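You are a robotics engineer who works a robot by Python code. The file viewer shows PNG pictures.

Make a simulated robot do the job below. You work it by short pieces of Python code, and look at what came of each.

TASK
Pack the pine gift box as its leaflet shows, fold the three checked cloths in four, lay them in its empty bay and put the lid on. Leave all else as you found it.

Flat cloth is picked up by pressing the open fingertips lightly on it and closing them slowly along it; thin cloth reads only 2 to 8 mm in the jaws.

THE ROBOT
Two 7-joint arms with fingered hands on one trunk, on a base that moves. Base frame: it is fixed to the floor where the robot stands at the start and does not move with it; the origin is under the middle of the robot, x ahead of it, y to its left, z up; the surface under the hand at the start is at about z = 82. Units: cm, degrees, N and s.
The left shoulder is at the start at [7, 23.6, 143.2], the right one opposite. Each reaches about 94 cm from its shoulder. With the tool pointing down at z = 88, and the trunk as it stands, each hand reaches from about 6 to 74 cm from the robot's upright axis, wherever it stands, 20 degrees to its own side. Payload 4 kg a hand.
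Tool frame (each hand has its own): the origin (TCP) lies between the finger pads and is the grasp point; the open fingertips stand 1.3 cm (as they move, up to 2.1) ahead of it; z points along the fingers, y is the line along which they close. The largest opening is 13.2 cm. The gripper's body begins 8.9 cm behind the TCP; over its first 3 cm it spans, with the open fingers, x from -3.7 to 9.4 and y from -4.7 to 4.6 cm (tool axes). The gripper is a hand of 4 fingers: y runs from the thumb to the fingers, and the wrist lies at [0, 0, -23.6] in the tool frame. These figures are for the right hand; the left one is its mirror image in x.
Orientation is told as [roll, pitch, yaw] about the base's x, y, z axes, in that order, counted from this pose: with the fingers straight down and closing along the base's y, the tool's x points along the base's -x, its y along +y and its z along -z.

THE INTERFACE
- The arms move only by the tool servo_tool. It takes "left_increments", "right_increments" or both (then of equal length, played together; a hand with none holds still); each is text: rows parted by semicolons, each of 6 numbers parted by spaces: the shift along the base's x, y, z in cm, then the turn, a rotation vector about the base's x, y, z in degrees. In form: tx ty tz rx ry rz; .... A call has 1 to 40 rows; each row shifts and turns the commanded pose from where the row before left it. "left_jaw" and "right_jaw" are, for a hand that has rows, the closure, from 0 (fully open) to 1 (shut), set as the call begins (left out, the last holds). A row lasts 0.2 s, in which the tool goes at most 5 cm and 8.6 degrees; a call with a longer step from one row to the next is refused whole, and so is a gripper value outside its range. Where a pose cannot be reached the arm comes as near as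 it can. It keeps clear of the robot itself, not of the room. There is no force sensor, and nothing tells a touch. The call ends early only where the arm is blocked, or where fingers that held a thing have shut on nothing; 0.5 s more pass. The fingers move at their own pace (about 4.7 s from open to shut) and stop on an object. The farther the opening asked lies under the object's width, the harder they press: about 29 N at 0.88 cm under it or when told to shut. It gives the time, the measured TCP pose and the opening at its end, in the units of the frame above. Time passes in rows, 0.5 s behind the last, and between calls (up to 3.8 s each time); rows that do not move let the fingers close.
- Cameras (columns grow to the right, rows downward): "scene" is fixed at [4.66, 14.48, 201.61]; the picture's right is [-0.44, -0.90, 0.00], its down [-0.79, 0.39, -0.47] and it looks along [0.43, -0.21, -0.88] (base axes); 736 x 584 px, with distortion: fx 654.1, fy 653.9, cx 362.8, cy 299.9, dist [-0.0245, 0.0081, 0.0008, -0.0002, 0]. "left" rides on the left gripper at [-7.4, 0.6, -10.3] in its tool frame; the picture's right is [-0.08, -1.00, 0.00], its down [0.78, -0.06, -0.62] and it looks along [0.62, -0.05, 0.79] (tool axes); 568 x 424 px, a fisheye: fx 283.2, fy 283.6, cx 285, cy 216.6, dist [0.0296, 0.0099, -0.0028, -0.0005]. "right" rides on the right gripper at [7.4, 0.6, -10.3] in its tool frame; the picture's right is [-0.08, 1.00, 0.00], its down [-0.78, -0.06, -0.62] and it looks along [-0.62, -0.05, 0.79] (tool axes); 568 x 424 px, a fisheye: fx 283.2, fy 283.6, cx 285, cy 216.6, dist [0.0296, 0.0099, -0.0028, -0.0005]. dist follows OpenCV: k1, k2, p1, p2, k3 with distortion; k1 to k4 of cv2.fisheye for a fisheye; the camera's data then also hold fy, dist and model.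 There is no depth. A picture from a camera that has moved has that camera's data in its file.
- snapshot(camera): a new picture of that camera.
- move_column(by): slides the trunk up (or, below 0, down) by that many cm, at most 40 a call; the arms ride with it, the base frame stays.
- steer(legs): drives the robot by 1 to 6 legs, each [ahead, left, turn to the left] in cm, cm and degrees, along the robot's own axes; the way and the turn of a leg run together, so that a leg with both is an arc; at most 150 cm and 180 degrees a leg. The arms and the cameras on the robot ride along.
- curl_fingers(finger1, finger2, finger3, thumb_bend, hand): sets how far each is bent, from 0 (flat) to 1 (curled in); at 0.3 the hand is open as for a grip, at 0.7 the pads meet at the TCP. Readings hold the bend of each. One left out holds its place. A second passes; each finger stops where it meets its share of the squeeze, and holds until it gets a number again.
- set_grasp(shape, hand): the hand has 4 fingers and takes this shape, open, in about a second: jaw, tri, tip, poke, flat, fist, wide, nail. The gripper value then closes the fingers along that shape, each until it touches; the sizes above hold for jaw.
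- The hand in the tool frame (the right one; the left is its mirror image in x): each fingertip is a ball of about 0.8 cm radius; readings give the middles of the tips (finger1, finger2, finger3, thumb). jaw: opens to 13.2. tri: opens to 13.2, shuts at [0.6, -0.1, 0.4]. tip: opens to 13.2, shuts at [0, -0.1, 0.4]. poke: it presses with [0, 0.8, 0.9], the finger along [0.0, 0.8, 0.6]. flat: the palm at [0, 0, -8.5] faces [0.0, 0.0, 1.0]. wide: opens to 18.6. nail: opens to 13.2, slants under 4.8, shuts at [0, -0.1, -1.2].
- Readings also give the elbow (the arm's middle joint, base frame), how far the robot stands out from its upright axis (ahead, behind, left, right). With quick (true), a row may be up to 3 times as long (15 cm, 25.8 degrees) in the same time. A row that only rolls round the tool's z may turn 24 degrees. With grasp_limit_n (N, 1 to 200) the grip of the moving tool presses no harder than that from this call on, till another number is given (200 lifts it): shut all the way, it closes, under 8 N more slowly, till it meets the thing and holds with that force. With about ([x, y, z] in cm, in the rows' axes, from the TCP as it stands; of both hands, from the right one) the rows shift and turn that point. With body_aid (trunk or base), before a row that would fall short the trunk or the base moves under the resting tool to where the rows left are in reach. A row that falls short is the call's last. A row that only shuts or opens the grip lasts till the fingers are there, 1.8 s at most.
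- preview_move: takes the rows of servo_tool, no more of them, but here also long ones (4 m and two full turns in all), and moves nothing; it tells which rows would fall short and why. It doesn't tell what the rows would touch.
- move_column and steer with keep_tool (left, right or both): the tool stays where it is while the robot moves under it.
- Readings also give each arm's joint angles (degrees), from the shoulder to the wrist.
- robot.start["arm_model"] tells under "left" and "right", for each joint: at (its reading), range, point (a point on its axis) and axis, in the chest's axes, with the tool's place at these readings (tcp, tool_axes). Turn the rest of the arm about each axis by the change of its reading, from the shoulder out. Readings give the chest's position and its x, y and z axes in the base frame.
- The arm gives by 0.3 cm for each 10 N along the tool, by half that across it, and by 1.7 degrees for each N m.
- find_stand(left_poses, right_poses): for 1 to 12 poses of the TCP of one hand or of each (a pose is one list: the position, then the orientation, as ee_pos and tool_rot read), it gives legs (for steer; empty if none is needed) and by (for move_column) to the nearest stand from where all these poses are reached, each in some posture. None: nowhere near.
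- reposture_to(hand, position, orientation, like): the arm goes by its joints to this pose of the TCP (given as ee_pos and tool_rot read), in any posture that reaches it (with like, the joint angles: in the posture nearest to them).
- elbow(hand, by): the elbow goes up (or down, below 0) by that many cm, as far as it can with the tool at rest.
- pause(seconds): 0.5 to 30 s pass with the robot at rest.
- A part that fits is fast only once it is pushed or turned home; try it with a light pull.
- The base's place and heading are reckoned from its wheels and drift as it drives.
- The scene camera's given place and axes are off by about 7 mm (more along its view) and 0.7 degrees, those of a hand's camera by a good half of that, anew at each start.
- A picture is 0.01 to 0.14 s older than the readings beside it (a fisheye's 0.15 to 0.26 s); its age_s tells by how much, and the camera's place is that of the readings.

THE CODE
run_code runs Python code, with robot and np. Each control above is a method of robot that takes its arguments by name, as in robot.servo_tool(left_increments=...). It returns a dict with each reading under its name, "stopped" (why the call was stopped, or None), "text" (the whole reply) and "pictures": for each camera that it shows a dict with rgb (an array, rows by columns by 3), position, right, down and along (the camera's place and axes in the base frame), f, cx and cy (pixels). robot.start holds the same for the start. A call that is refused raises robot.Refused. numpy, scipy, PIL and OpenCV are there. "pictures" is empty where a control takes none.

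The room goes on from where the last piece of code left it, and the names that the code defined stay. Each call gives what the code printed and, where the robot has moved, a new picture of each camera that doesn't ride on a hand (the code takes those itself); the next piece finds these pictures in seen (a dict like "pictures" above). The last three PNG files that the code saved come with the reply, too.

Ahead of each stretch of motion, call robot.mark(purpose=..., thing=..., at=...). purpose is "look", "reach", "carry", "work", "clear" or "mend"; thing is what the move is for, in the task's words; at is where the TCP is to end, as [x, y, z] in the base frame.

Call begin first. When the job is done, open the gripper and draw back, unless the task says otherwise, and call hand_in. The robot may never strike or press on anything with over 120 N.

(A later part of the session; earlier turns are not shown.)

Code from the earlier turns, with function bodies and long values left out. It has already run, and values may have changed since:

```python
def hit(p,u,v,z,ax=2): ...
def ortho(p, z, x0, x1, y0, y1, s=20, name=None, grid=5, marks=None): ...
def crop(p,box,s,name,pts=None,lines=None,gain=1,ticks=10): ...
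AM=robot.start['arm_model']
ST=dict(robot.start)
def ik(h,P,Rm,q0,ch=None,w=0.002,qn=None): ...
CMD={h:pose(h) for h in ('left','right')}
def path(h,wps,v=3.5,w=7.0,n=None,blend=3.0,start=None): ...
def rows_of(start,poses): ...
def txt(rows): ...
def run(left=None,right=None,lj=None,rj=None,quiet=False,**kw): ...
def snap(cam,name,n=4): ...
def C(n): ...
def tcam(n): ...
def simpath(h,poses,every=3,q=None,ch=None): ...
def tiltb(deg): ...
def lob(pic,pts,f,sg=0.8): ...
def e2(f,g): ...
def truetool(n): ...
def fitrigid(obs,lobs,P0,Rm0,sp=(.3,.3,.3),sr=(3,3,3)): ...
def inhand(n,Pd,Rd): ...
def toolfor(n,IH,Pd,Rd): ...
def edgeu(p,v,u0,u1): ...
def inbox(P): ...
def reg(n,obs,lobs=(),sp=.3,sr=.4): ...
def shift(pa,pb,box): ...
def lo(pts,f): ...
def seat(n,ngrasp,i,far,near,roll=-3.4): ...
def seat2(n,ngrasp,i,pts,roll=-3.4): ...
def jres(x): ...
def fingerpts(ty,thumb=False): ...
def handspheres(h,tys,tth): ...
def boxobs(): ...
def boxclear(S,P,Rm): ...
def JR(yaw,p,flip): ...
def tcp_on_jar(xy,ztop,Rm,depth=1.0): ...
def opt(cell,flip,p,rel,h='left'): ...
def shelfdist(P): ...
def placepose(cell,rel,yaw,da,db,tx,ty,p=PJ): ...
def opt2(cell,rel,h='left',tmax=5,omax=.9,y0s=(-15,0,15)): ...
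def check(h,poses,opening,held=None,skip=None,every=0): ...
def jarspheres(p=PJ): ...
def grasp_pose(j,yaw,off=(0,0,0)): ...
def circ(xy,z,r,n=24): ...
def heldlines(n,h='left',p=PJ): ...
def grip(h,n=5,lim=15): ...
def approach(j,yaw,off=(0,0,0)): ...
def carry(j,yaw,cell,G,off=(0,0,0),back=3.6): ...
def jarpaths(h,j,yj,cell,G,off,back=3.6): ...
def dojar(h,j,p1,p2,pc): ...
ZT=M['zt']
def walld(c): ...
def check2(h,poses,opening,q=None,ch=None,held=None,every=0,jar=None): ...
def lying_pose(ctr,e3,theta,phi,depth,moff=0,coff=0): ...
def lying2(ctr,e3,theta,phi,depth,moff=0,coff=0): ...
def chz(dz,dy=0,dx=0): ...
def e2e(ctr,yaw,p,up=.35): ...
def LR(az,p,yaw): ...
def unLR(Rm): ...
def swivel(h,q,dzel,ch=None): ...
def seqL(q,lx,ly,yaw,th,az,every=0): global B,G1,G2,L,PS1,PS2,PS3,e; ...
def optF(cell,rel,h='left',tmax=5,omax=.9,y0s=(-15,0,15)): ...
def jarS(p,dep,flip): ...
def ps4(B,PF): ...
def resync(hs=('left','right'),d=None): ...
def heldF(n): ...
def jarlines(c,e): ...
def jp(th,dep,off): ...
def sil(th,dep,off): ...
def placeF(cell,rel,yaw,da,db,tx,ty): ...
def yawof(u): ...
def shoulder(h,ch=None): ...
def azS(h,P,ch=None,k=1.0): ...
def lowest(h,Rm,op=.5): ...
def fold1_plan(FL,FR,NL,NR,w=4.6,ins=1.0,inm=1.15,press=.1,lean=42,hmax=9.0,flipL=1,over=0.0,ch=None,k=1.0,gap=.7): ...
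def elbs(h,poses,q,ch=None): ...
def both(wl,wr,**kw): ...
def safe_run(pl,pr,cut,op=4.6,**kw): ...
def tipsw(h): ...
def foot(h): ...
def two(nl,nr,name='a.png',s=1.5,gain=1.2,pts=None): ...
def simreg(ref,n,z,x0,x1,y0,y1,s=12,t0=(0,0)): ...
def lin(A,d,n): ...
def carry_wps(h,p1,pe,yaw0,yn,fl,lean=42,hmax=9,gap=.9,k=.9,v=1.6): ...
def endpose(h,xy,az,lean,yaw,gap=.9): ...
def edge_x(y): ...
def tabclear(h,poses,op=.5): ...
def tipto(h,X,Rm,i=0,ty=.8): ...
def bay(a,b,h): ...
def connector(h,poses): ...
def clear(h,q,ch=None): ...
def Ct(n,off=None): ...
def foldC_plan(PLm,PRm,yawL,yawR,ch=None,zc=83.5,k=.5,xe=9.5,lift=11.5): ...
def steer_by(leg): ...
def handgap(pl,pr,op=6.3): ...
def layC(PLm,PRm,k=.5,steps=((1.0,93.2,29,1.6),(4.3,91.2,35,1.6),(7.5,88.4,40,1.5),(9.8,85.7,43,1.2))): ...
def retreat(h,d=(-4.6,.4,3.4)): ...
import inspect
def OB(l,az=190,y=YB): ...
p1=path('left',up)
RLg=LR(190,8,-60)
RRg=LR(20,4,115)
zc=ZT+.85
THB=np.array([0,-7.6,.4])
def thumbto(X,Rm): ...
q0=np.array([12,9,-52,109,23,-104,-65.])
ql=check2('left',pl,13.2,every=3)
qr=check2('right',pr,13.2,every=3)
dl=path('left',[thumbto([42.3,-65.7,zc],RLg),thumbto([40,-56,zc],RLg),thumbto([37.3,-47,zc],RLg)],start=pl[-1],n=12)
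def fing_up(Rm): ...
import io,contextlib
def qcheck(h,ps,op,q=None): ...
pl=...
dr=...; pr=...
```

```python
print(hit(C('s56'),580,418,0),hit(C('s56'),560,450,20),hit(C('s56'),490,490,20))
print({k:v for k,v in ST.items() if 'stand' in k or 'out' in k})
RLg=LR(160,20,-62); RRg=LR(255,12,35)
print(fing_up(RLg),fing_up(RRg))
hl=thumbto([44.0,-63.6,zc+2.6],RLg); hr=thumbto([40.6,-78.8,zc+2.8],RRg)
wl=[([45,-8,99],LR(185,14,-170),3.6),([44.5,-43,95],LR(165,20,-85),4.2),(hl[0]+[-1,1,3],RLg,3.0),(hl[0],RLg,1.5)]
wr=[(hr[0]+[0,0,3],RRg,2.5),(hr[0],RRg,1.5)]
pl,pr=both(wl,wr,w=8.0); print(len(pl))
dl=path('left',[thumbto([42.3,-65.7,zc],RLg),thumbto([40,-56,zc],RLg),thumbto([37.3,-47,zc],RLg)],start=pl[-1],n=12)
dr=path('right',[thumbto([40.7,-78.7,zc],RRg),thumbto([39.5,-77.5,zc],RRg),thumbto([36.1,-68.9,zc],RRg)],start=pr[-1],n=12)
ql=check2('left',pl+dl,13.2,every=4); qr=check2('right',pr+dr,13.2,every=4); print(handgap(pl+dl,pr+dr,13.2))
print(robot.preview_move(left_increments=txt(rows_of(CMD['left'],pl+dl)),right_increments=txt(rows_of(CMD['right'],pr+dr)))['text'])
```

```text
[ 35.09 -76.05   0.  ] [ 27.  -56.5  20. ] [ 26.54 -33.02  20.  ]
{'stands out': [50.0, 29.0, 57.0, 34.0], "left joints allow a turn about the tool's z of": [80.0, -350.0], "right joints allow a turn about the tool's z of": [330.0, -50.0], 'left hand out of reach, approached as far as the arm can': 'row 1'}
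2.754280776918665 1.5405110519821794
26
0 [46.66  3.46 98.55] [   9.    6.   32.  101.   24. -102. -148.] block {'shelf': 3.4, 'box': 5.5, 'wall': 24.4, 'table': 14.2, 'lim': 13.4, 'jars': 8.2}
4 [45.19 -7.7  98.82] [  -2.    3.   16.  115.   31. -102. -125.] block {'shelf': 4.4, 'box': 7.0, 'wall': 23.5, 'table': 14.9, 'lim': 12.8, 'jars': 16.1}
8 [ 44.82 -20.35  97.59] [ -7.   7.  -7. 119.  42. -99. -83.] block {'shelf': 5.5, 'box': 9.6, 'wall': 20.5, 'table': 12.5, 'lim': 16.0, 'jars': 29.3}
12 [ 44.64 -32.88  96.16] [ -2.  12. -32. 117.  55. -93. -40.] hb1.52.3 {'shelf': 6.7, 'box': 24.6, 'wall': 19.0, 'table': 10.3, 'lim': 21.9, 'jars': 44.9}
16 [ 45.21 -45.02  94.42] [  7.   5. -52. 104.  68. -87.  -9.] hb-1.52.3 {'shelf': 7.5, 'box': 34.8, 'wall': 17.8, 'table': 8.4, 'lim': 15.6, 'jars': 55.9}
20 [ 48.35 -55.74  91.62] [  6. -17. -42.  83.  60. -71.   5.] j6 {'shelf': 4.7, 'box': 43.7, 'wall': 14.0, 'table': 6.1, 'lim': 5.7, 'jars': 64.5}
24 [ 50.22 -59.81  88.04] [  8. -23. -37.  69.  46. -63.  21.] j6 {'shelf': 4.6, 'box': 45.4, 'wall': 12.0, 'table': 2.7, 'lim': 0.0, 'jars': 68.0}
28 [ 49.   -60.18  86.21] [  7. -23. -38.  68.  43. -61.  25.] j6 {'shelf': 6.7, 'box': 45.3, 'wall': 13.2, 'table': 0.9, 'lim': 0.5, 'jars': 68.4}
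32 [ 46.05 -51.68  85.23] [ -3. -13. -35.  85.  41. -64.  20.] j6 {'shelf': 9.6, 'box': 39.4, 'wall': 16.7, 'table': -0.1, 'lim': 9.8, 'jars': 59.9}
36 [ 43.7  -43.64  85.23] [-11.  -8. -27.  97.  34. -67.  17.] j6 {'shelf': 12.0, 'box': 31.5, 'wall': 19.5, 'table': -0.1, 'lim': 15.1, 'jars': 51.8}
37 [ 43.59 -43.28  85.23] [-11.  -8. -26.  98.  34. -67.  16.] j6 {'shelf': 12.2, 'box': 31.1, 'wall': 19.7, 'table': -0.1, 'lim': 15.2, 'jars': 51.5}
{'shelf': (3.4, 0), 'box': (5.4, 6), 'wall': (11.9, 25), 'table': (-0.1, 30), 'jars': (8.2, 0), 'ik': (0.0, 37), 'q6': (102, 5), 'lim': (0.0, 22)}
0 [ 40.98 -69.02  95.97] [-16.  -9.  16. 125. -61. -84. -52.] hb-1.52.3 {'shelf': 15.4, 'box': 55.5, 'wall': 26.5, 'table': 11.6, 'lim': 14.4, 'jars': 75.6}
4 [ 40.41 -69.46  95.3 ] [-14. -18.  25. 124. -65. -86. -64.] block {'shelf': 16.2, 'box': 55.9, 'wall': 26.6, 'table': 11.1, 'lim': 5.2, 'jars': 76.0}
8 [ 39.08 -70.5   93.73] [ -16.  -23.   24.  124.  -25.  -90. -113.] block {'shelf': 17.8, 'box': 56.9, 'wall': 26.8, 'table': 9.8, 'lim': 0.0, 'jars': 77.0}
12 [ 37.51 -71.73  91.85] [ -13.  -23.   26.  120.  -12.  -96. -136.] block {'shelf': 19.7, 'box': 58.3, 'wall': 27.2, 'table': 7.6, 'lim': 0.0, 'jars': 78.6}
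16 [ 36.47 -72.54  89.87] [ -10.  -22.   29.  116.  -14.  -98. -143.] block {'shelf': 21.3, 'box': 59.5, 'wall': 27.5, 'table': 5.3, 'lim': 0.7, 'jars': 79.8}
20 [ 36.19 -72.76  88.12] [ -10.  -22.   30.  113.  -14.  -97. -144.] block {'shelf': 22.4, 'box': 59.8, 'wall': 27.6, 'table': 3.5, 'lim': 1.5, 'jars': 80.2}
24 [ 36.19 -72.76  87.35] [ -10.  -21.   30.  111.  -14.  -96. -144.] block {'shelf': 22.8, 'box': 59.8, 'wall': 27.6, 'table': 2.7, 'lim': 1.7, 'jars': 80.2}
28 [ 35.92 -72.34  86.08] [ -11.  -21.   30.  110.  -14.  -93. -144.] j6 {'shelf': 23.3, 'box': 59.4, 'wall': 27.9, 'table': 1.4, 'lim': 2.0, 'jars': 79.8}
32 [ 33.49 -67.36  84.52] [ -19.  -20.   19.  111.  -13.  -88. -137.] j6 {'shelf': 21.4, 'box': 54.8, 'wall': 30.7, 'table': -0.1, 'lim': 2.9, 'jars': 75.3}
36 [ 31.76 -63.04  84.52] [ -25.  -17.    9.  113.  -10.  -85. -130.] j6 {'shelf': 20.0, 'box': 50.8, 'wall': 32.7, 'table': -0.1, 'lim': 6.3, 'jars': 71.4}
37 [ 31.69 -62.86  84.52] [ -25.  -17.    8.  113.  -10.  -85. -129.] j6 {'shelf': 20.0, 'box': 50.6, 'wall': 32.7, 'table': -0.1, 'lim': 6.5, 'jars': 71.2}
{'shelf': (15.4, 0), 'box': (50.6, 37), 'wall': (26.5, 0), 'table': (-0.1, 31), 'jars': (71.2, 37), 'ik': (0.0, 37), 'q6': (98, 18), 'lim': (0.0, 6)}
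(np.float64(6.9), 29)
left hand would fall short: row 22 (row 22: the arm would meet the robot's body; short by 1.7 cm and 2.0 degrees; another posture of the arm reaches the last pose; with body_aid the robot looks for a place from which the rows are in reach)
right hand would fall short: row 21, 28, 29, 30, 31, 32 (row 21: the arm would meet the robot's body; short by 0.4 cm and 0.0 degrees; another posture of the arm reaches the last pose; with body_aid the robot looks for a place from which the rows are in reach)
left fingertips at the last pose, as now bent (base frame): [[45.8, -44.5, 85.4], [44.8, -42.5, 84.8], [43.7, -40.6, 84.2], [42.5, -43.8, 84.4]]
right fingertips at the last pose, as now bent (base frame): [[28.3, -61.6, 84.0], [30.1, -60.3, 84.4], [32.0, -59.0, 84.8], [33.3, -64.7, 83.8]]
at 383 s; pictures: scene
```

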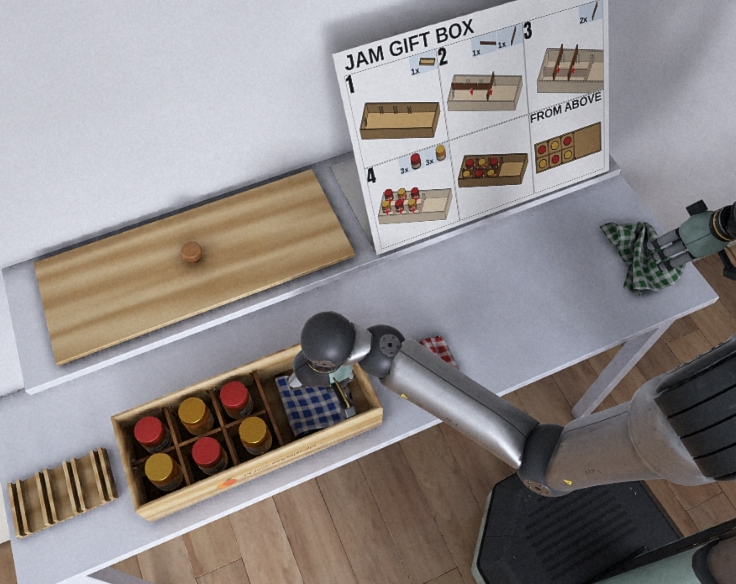

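```python
def qtrace(h,ps,q=None,ch=None):
    q=np.array(ST[h+'_joint angles'],float) if q is None else q; Q=[];sh=[];es=[];el=[]
    for P,Rm in ps:
        q,e=ik(h,P,Rm,q,ch); Q.append(q); sh.append(clear(h,q,ch)[0]); es.append(e)
    Q=np.array(Q); rg=np.array(AM[h]['range'])
    return q,dict(q2min=round(Q[:,1].min()),lim=round(float(np.minimum(Q-rg[:,0],rg[:,1]-Q).min())),shelf=float(min(sh)),ik=round(max(es),1),end=np.round(q).astype(int).tolist())
dx,dy=-3,-12; ch=chz(0,dy,dx); sh=np.array([dx,dy,0])
SL=(CMD['left'][0]+sh,CMD['left'][1]); SR=(CMD['right'][0]+sh,CMD['right'][1])
for yw,az,l in ((-60,160,15),(-60,190,10),(-75,150,18),(-90,160,12),(-40,180,15)):
    R_=LR(az,l,yw); hl=thumbto([44.0,-63.6,zc+2.6],R_)
    pl=path('left',[([44,-20,98],LR(185,14,-160),3.6),([45,-48,94],LR(170,18,yw-20),4.2),(hl[0]+[-1,1,3],R_,3.0),(hl[0],R_,1.5),thumbto([42.3,-65.7,zc],R_),thumbto([37.3,-50,zc],R_)],w=8,start=SL)
    print(yw,az,l,round(fing_up(R_),1),qtrace('left',pl,ch=ch)[1])
for yw,az,l in ((60,300,6),(45,300,6),(35,280,8),(75,320,6),(90,330,5),(-90,180,22),(-110,180,12),(-130,170,10)):
    R_=LR(az,l,yw); hr=thumbto([40.6,-78.8,zc+2.8],R_)
    pr=path('right',[(hr[0]+[0,0,3],R_,3),(hr[0],R_,1.5),thumbto([40.7,-78.7,zc],R_),thumbto([36,-72,zc],R_)],w=8,start=SR)
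    print(yw,az,l,round(fing_up(R_),1),qtrace('right',pr,ch=ch)[1])
```

```text
-60 160 15 1.9 {'q2min': -23, 'lim': 0, 'shelf': 2.5, 'ik': np.float64(0.0), 'end': [-6, -16, -6, 95, 42, -72, -9]}
-60 190 10 2.2 {'q2min': -21, 'lim': 2, 'shelf': 1.9, 'ik': np.float64(0.0), 'end': [1, -7, -22, 88, 61, -77, -9]}
-75 150 18 2.7 {'q2min': -23, 'lim': 0, 'shelf': 2.4, 'ik': np.float64(0.0), 'end': [-7, -18, -3, 96, 30, -72, -17]}
-90 160 12 2.7 {'q2min': -23, 'lim': 0, 'shelf': 2.0, 'ik': np.float64(0.0), 'end': [-1, -12, -17, 89, 46, -75, -31]}
-40 180 15 1.9 {'q2min': -21, 'lim': 2, 'shelf': 4.3, 'ik': np.float64(0.0), 'end': [-8, -12, -12, 97, 50, -69, 8]}
60 300 6 1.1 {'q2min': -23, 'lim': 0, 'shelf': 21.4, 'ik': np.float64(0.0), 'end': [-14, -7, -3, 103, -57, -92, -91]}
45 300 6 1.4 {'q2min': -23, 'lim': 0, 'shelf': 19.5, 'ik': np.float64(0.0), 'end': [-11, -7, -5, 99, -61, -93, -71]}
35 280 8 1.7 {'q2min': -23, 'lim': 0, 'shelf': 19.4, 'ik': np.float64(0.0), 'end': [-11, -7, -5, 100, -57, -90, -65]}
75 320 6 1.2 {'q2min': -23, 'lim': 0, 'shelf': 22.2, 'ik': np.float64(0.0), 'end': [-16, -8, -1, 104, -54, -95, -112]}
90 330 5 0.9 {'q2min': -23, 'lim': 0, 'shelf': 23.4, 'ik': np.float64(0.0), 'end': [-17, -6, 0, 105, -52, -95, -129]}
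-90 180 22 5.5 {'q2min': -8, 'lim': 15, 'shelf': 19.6, 'ik': np.float64(0.0), 'end': [-7, 13, -30, 104, 13, -71, 20]}
-110 180 12 2.7 {'q2min': -8, 'lim': 15, 'shelf': 19.9, 'ik': np.float64(0.0), 'end': [-6, 5, -17, 99, 4, -80, 34]}
-130 170 10 2.0 {'q2min': -7, 'lim': 16, 'shelf': 21.4, 'ik': np.float64(0.0), 'end': [-7, 5, -16, 99, 10, -82, 47]}
at 383 s; pictures: none, as the robot has not moved
```

```python
def fto(X,Rm,ty=7.4,near=True):
    c=[np.array([s*2.3,ty,.5]) for s in (-1,1)]; loc=min(c,key=lambda v:(Rm@v)[2])
    return (np.array(X,float)-Rm@loc,Rm)
def ups(Rm,ty=7.4):
    t=np.array([[-2.3,ty,.5],[0,ty,.5],[2.3,ty,.5],[0,-ty-.2,.4]])@Rm.T; return np.round(t[:,2]-t[:,2].min(),1)
RLg=LR(200,16,-165); RRg=LR(175,16,0)
print(ups(RLg),ups(RRg))
hl=fto([43.3,-63.0,zc+2.4],RLg); hr=fto([40.6,-78.8,zc+2.8],RRg); print(hl[0],hr[0])
wl=[([45,-8,99],LR(188,14,-182),3.6),([44.5,-42,94],LR(190,16,-172),4.4),(hl[0]+[-.5,2,2.5],RLg,3.0),(hl[0],RLg,1.5)]
wr=[(hr[0]+[0,1,3],RRg,2.5),(hr[0],RRg,1.5)]
pl,pr=both(wl,wr,w=8.0); print(len(pl))
dl=path('left',[fto([42.3,-65.7,zc],RLg),fto([40,-56,zc],RLg),fto([37.3,-47,zc],RLg)],start=pl[-1],n=12)
dr=path('right',[fto([40.7,-78.7,zc],RRg),fto([39.5,-77.5,zc],RRg),fto([36.1,-68.9,zc],RRg)],start=pr[-1],n=12)
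ql=check2('left',pl+dl,13.2,every=4); qr=check2('right',pr+dr,13.2,every=4); print(handgap(pl+dl,pr+dr,13.2))
print(robot.preview_move(left_increments=txt(rows_of(CMD['left'],pl+dl)),right_increments=txt(rows_of(CMD['right'],pr+dr)))['text'])
```

```text
[0.  0.6 1.3 1.1] [1.3 0.6 0.  1.1]
[ 43.37 -55.34  86.8 ] [ 42.65 -86.18  87.2 ]
21
0 [46.65  3.44 98.56] [   9.    6.   32.  101.   24. -102. -149.] block {'shelf': 3.4, 'box': 5.5, 'wall': 24.4, 'table': 14.2, 'lim': 13.4, 'jars': 8.2}
4 [45.17 -8.31 98.71] [  -3.    3.   16.  116.   27. -101. -133.] block {'shelf': 4.5, 'box': 7.5, 'wall': 25.0, 'table': 14.3, 'lim': 14.0, 'jars': 16.7}
8 [ 44.75 -24.99  96.5 ] [ -7.  14. -19. 119.  30. -96. -95.] block {'shelf': 5.2, 'box': 12.2, 'wall': 23.8, 'table': 12.2, 'lim': 19.2, 'jars': 31.8}
12 [ 44.38 -41.37  93.82] [ 10.  15. -54. 107.  33. -95. -61.] block {'shelf': 6.9, 'box': 27.7, 'wall': 22.5, 'table': 9.6, 'lim': 19.8, 'jars': 47.8}
16 [ 43.13 -52.21  89.57] [ 17.   3. -68.  88.  36. -92. -46.] j6 {'shelf': 8.6, 'box': 34.9, 'wall': 22.4, 'table': 5.3, 'lim': 23.0, 'jars': 58.8}
20 [ 43.37 -55.34  86.8 ] [ 17.  -4. -67.  78.  35. -87. -44.] j6 {'shelf': 9.6, 'box': 37.4, 'wall': 21.8, 'table': 2.5, 'lim': 19.3, 'jars': 61.9}
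24 [ 41.88 -55.15  84.69] [ 15.  -3. -67.  77.  35. -84. -44.] j6 {'shelf': 11.8, 'box': 37.4, 'wall': 23.3, 'table': 0.4, 'lim': 19.6, 'jars': 61.8}
28 [ 39.07 -45.05  84.4 ] [  8.  12. -65.  94.  37. -84. -47.] j6 {'shelf': 14.6, 'box': 31.8, 'wall': 26.8, 'table': 0.1, 'lim': 30.9, 'jars': 52.1}
32 [ 37.37 -39.34  84.4 ] [  2.  19. -60. 102.  36. -82. -50.] j6 {'shelf': 16.5, 'box': 26.3, 'wall': 28.8, 'table': 0.1, 'lim': 32.7, 'jars': 46.8}
{'shelf': (3.4, 0), 'box': (5.5, 0), 'wall': (21.8, 20), 'table': (0.1, 25), 'jars': (8.2, 0), 'ik': (0.0, 32), 'q6': (102, 3), 'lim': (13.0, 2)}
0 [ 41.01 -69.13  95.95] [-16.  -8.  16. 125. -61. -84. -52.] hb-1.52.3 {'shelf': 15.4, 'box': 55.6, 'wall': 26.5, 'table': 11.6, 'lim': 14.6, 'jars': 75.8}
4 [ 41.33 -72.19  94.86] [-14. -12.  24. 123. -63. -84. -58.] hb-1.52.3 {'shelf': 17.6, 'box': 58.6, 'wall': 26.1, 'table': 10.5, 'lim': 11.2, 'jars': 78.7}
8 [ 41.87 -77.55  92.94] [ -8. -13.  35. 117. -65. -84. -64.] hb-1.52.3 {'shelf': 21.9, 'box': 63.8, 'wall': 25.0, 'table': 8.6, 'lim': 9.9, 'jars': 84.0}
12 [ 42.41 -82.82  90.99] [ -4.  -9.  41. 109. -65. -84. -67.] hb-1.52.3 {'shelf': 26.6, 'box': 69.1, 'wall': 23.9, 'table': 6.7, 'lim': 13.7, 'jars': 89.3}
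16 [ 42.65 -85.76  88.44] [ -5.  -2.  37. 103. -59. -78. -67.] j6 {'shelf': 29.3, 'box': 72.0, 'wall': 23.3, 'table': 4.1, 'lim': 21.0, 'jars': 92.3}
20 [ 42.65 -86.18  87.2 ] [ -7.   1.  34. 101. -56. -75. -67.] j6 {'shelf': 29.9, 'box': 72.5, 'wall': 23.3, 'table': 2.9, 'lim': 23.7, 'jars': 92.7}
24 [ 41.99 -85.05  85.42] [-11.   3.  29. 101. -49. -71. -67.] j6 {'shelf': 29.5, 'box': 71.4, 'wall': 24.0, 'table': 1.1, 'lim': 26.4, 'jars': 91.5}
28 [ 39.29 -79.16  84.4 ] [-20.   5.  16. 107. -36. -69. -66.] j6 {'shelf': 26.0, 'box': 65.6, 'wall': 27.1, 'table': 0.1, 'lim': 28.4, 'jars': 85.7}
32 [ 38.15 -76.28  84.4 ] [-23.   8.   9. 110. -29. -69. -65.] j6 {'shelf': 24.5, 'box': 62.8, 'wall': 28.4, 'table': 0.1, 'lim': 30.6, 'jars': 82.9}
{'shelf': (15.4, 0), 'box': (55.6, 0), 'wall': (23.3, 16), 'table': (0.1, 26), 'jars': (75.8, 0), 'ik': (0.0, 32), 'q6': (84, 12), 'lim': (9.7, 7)}
(np.float64(13.1), 23)
right hand would fall short: row 10, 11, 12, 13, 14, 15, 16, 17, 18, 19, 23, 24, 25, 26, 27 (row 10: the arm would meet the robot's body; short by 1.2 cm and 1.0 degrees; another posture of the arm reaches the last pose; with body_aid the robot looks for a place from which the rows are in reach)
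left fingertips at the last pose, as now bent (base frame): [[35.6, -40.9, 83.0], [37.8, -40.3, 83.6], [39.9, -39.7, 84.3], [37.0, -37.8, 83.9]]
right fingertips at the last pose, as now bent (base frame): [[36.0, -73.4, 83.2], [38.3, -73.4, 83.9], [40.5, -73.2, 84.5], [38.2, -78.7, 84.1]]
at 383 s; pictures: scene
```

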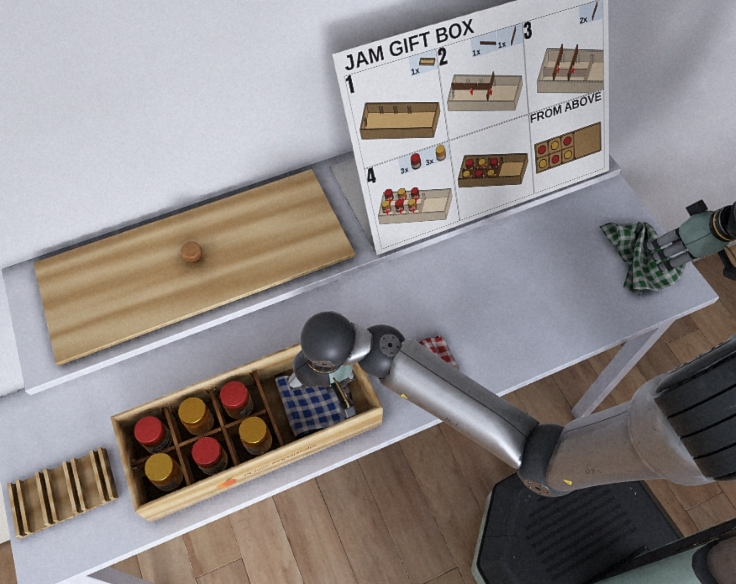

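```python
def prev(pl=None,pr=None):
    a={}
    if pl: a['left_increments']=txt(rows_of(CMD['left'],pl))
    if pr: a['right_increments']=txt(rows_of(CMD['right'],pr))
    t=robot.preview_move(**a)['text']; return '\n'.join(l for l in t.split('\n') if 'fingertips' not in l)
for yw,az,l in ((-10,170,16),(-15,165,16),(-20,160,16),(-10,150,18),(-30,150,16)):
    RRg=LR(az,l,yw); hr=fto([40.6,-78.8,zc+2.8],RRg)
    pr=path('right',[(hr[0]+[0,1,3],RRg,2.5),(hr[0],RRg,1.5)],n=21)
    dr=path('right',[fto([40.7,-78.7,zc],RRg),fto([39.5,-77.5,zc],RRg),fto([36.1,-68.9,zc],RRg)],start=pr[-1],n=12)
    print(yw,az,l,ups(RRg),qtrace('right',pr+dr)[1]); print(prev(None,pr+dr))
```

```text
-10 170 16 [1.3 0.6 0.  0.7] {'q2min': -12, 'lim': 11, 'shelf': 15.4, 'ik': np.float64(0.0), 'end': [-25, 9, 6, 111, -24, -69, -56]}
right hand would fall short: row 10, 11, 12, 13, 14, 15, 16, 17, 18, 19, 23, 24, 25, 26, 27 (row 10: the arm would meet the robot's body; short by 1.4 cm and 1.0 degrees; another posture of the arm reaches the last pose; with body_aid the robot looks for a place from which the rows are in reach)
-15 165 16 [1.3 0.6 0.  0.7] {'q2min': -10, 'lim': 13, 'shelf': 15.4, 'ik': np.float64(0.0), 'end': [-26, 13, 3, 112, -20, -69, -50]}
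every row is in reach
-20 160 16 [1.3 0.6 0.  0.7] {'q2min': -8, 'lim': 15, 'shelf': 15.4, 'ik': np.float64(0.0), 'end': [-27, 16, -1, 113, -17, -70, -44]}
every row is in reach
-10 150 18 [1.3 0.7 0.  2.3] {'q2min': -8, 'lim': 15, 'shelf': 15.4, 'ik': np.float64(0.0), 'end': [-23, 27, -12, 113, -15, -72, -41]}
every row is in reach
-30 150 16 [1.3 0.6 0.  0.7] {'q2min': -8, 'lim': 15, 'shelf': 15.4, 'ik': np.float64(0.0), 'end': [-28, 22, -8, 114, -11, -71, -30]}
every row is in reach
at 383 s; pictures: scene
```

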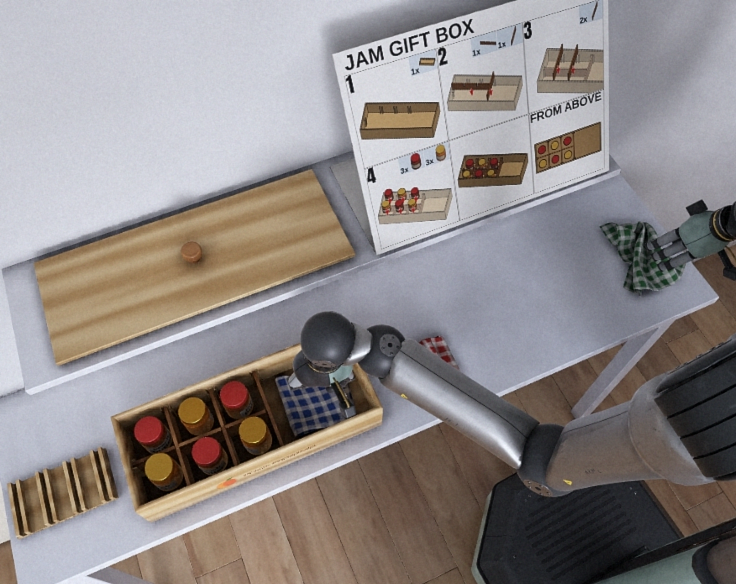

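```python
RRg=LR(158,16,-18); hr=fto([40.6,-78.8,zc+2.8],RRg); print(ups(RRg))
wr=[(hr[0]+[0,1,3.5],RRg,2.5),(hr[0],RRg,1.5)]
pl,pr=both(wl,wr,w=8.0); print(prev(pl,pr))
robot.mark(purpose='reach',thing='green checked cloth',at=hl[0].tolist())
run(left=pl,right=pr,lj=0,rj=0)
print(tipsw('left'),tipsw('right'))
snap('left','l57'); snap('right','r57'); two('l57','r57')
```

```text
[1.3 0.6 0.  1. ]
every row is in reach
left [ 43.29 -55.17  86.54] [-1.7, 15.6, -165.1] open 13.2 err [-0.08  0.17 -0.26] 0.5 q [16.7, -2.8, -66.5, 79.1, 31.6, -87.1, -40.8] elb [18.29, -27.9, 112.29]
right [ 40.22 -86.14  87.2 ] [-1.0, -15.9, -17.8] open 13.2 err [-0.05  0.32  0.03] 0.2 q [-14.9, 4.6, 26.6, 107.0, -46.3, -74.6, -48.5] elb [1.2, -74.71, 111.0]
t 388.5 base [0.23, -46.86, 0.5] chest [0.46, -47.12, 145.06] stopped None
[[ 43.23 -62.89  85.19]
 [ 45.4  -62.18  85.72]
 [ 47.5  -61.71  86.54]
 [ 41.32 -47.87  86.33]] [[ 40.59 -78.5   85.97]
 [ 42.67 -79.16  86.61]
 [ 44.83 -79.81  87.3 ]
 [ 37.97 -93.36  86.9 ]]
at 389 s; pictures: scene, a.png
```

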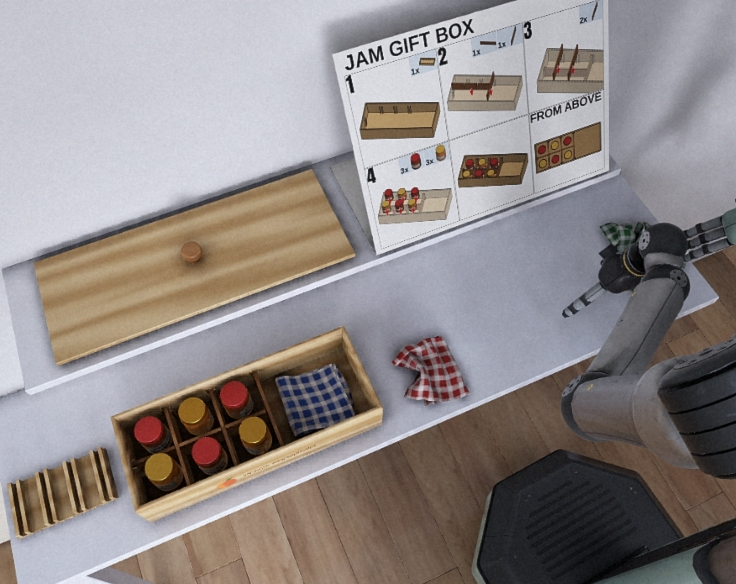

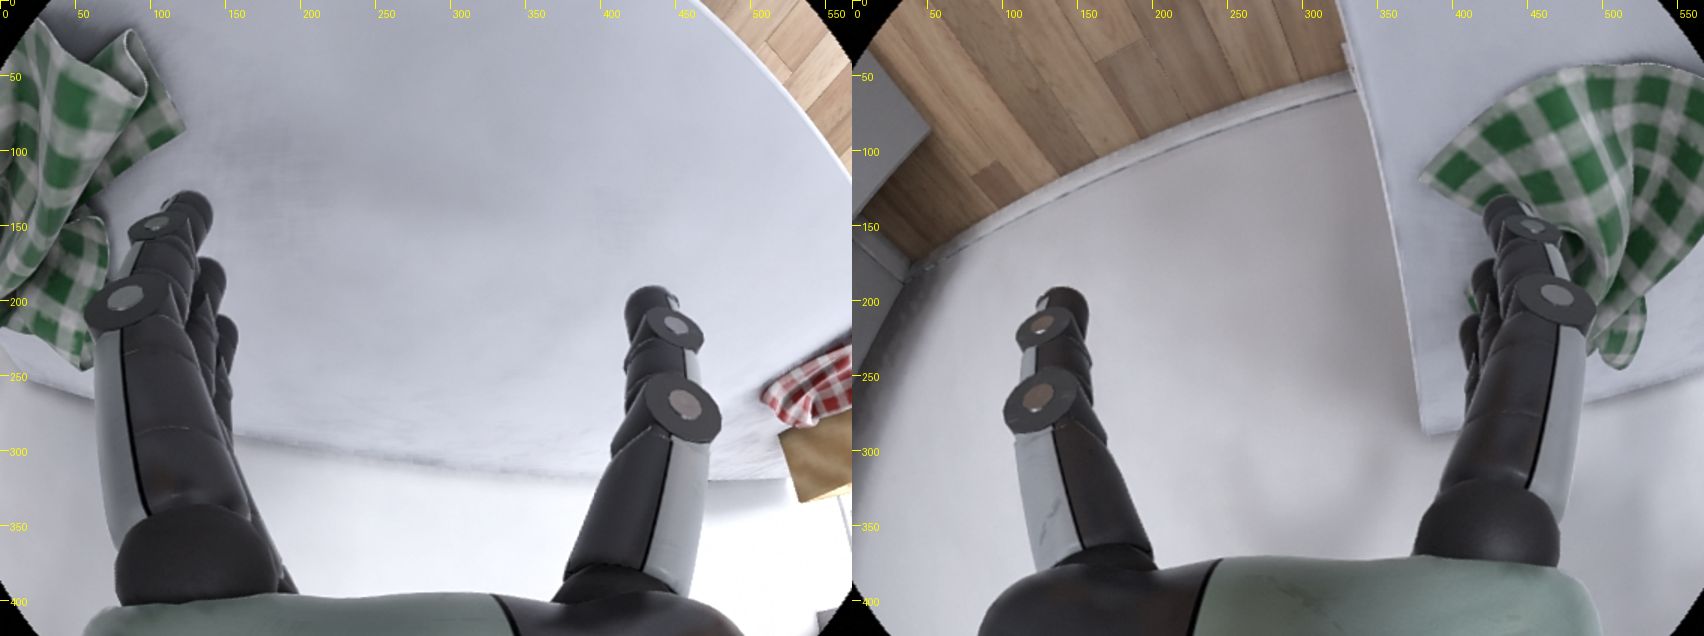

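```python
tl=tipsw('left'); tr=tipsw('right')
ortho(C('l57'),ZT+.2,35,51,-73,-57,50,'a.png',grid=1,marks=[tl[0][:2]])
ortho(C('r57'),ZT+.2,33,49,-85,-69,50,'b.png',grid=1,marks=[tr[0][:2]])
print(hit(C('l57'),124,87,ZT+.2),hit(C('l57'),97,63,ZT+1.6),hit(C('r57'),378,118,ZT+.2))
```

```text
[ 42.32 -64.08  82.46] [ 40.39 -64.72  83.86] [ 40.76 -80.52  82.46]
at 389 s; pictures: a.png, b.png
```

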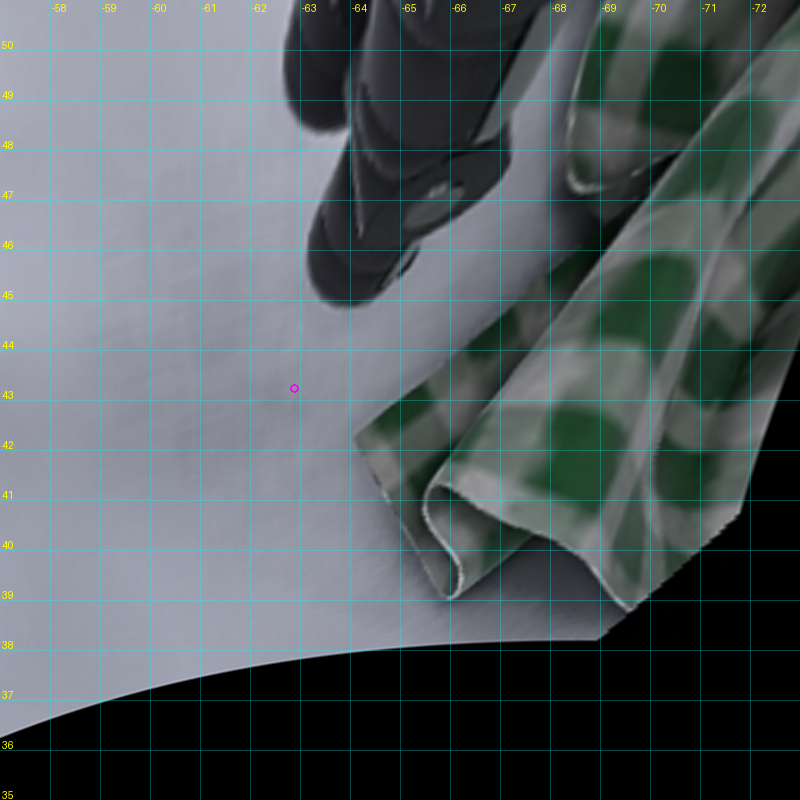

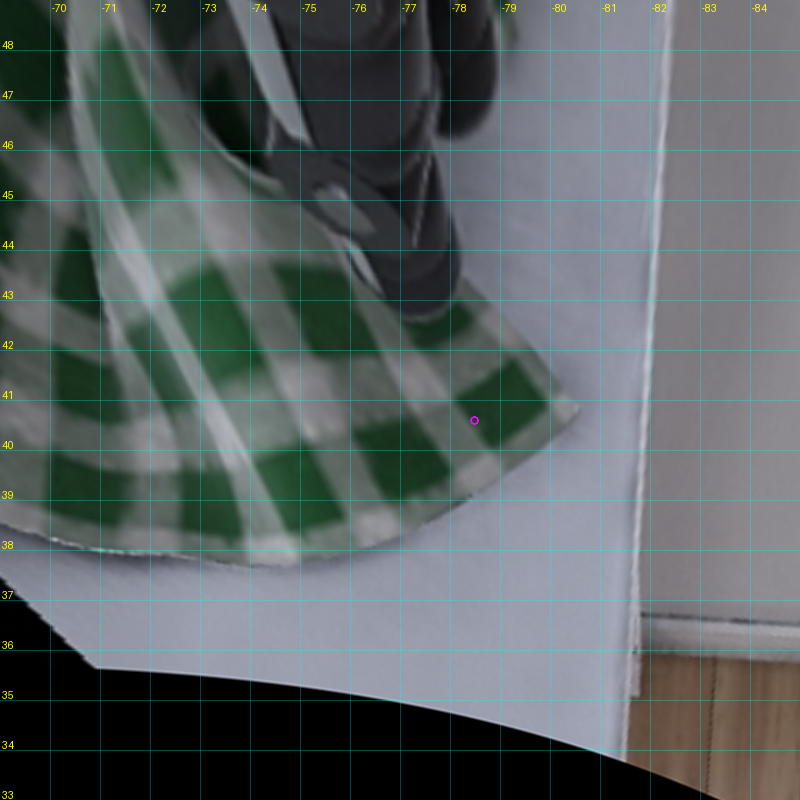

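```python
zl,zr=82.92,82.78
pl,pr=both([fto([42.9,-64.0,83.95],RLg)+(1.0,),fto([42.38,-65.5,83.7],RLg)+(.8,),fto([42.38,-65.55,zl],RLg)+(.5,)],[fto([40.85,-79.1,83.7],RRg)+(1.2,),fto([40.85,-79.1,zr],RRg)+(.5,)],blend=1.5)
print(len(pl),prev(pl,pr))
run(left=pl,right=pr)
print(tipsw('left')[0],tipsw('right')[0])
snap('left','l58'); snap('right','r58')
crop(C('l58'),(0,30,220,230),4,'a.png',ticks=20,gain=1.3); crop(C('r58'),(348,30,568,230),4,'b.png',ticks=20,gain=1.3)
```

```text
7 every row is in reach
left [ 42.41 -57.7   84.16] [-1.3, 15.5, -165.0] open 13.2 err [-0.04  0.19 -0.05] 0.5 q [16.9, -5.3, -66.5, 73.1, 18.6, -83.1, -27.4] elb [18.31, -29.4, 112.58]
right [ 40.47 -86.45  84.15] [-0.8, -15.8, -17.8] open 13.2 err [-0.05  0.31  0.11] 0.4 q [-16.3, 10.0, 20.5, 101.7, -38.8, -68.7, -48.5] elb [0.6, -77.59, 111.6]
t 390.9 base [0.23, -46.85, 0.5] chest [0.41, -47.1, 145.05] stopped None
[ 42.41 -65.42  82.89] [ 40.84 -78.71  82.9 ]
at 391 s; pictures: scene, a.png, b.png
```

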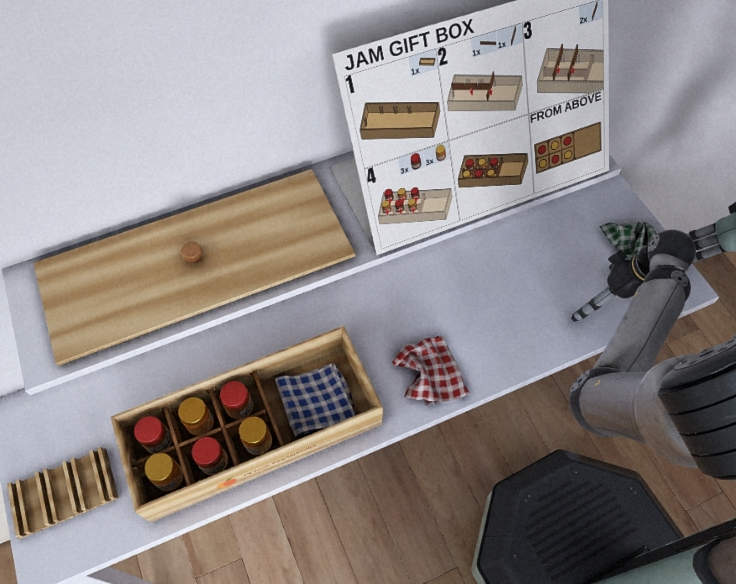

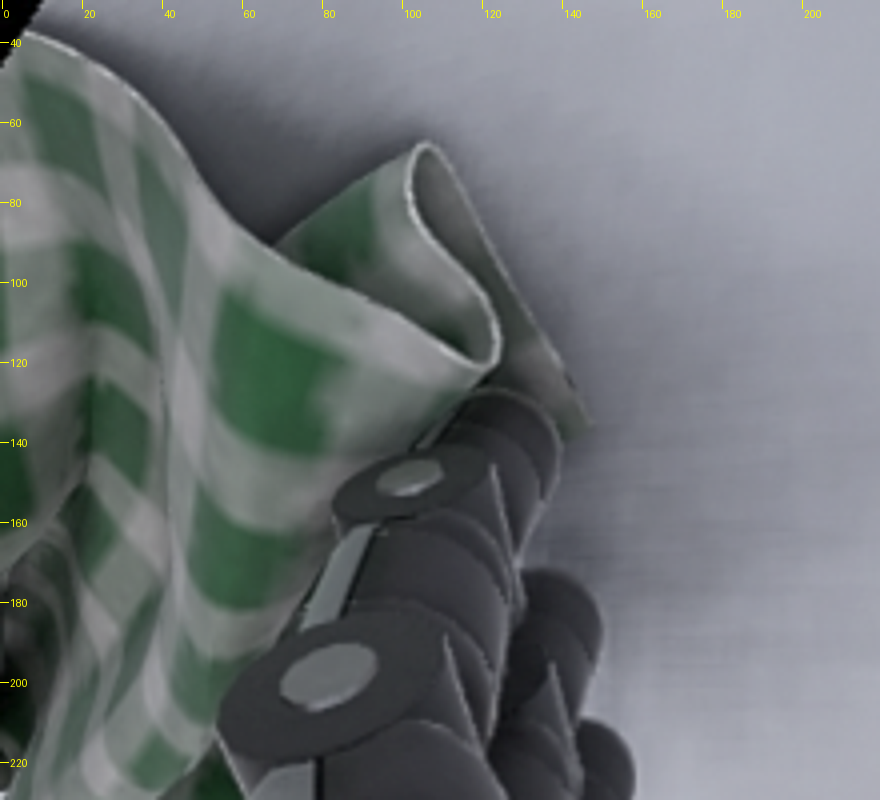

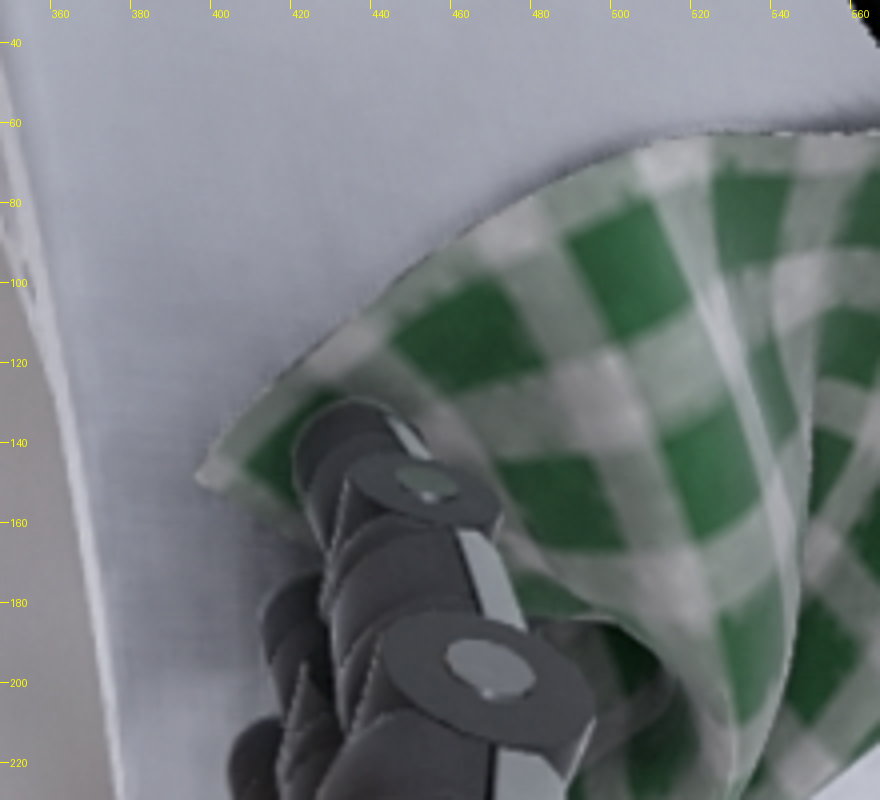

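```python
zr=82.66
def traj(keys,N):
    """keys: [(t,xyz)], eased in time; -> N points"""
    ts=np.array([k[0] for k in keys],float); X=np.array([k[1] for k in keys],float); out=[]
    for i in range(1,N+1):
        u=i/N; t=(u*u*(3-2*u)*.6+u*.4)*ts[-1]
        tt=np.clip(t+np.linspace(-.06,.06,5)*ts[-1]*min(1,4*u*(1-u)),0,ts[-1])
        out.append(np.array([np.interp(tt,ts,X[:,j]).mean() for j in range(3)]))
    return out
N=14
L=traj([(0,[42.38,-65.55,zl]),(.42,[40.5,-57.3,zl]),(1,[37.0,-47.6,zl])],N)
R_=traj([(0,[40.85,-79.1,zr]),(.3,[40.6,-79.1,zr]),(.45,[39.7,-78.2,zr]),(1,[35.7,-69.7,zr])],N)
print(np.round([np.linalg.norm(a-b) for a,b in zip(L,R_)],1))
dl=[fto(x,RLg) for x in L]; dr=[fto(x,RRg) for x in R_]
print(prev(dl,dr))
robot.mark(purpose='work',thing='green checked cloth',at=dl[-1][0].tolist())
run(left=dl,right=dr)
print(tipsw('left')[0],tipsw('right')[0])
snap('left','l59'); snap('right','r59'); snap('scene','s59'); two('l59','r59')
ortho(C('s59'),ZT+.3,30,66,-84,-40,25,'b.png',grid=2)
```

```text
[14.4 15.4 16.7 18.1 19.6 20.9 21.5 21.6 21.7 21.8 21.9 22.  22.1 22.1]
every row is in reach
left [ 36.98 -39.84  84.18] [-1.0, 15.6, -164.9] open 13.2 err [-0.09  0.1  -0.03] 0.6 q [2.6, 21.5, -58.7, 103.3, 17.1, -82.7, -31.4] elb [10.2, -13.09, 111.92]
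right [ 35.35 -76.95  84.14] [-0.6, -15.9, -17.9] open 13.2 err [-0.02  0.41  0.22] 0.5 q [-27.5, 16.4, -0.2, 112.7, -18.6, -69.0, -43.8] elb [-5.29, -80.3, 114.11]
t 394.2 base [0.23, -46.86, 0.5] chest [0.31, -47.0, 145.06] stopped None
[ 36.92 -47.48  82.98] [ 35.72 -69.29  82.84]
at 394 s; pictures: scene, a.png, b.png
```

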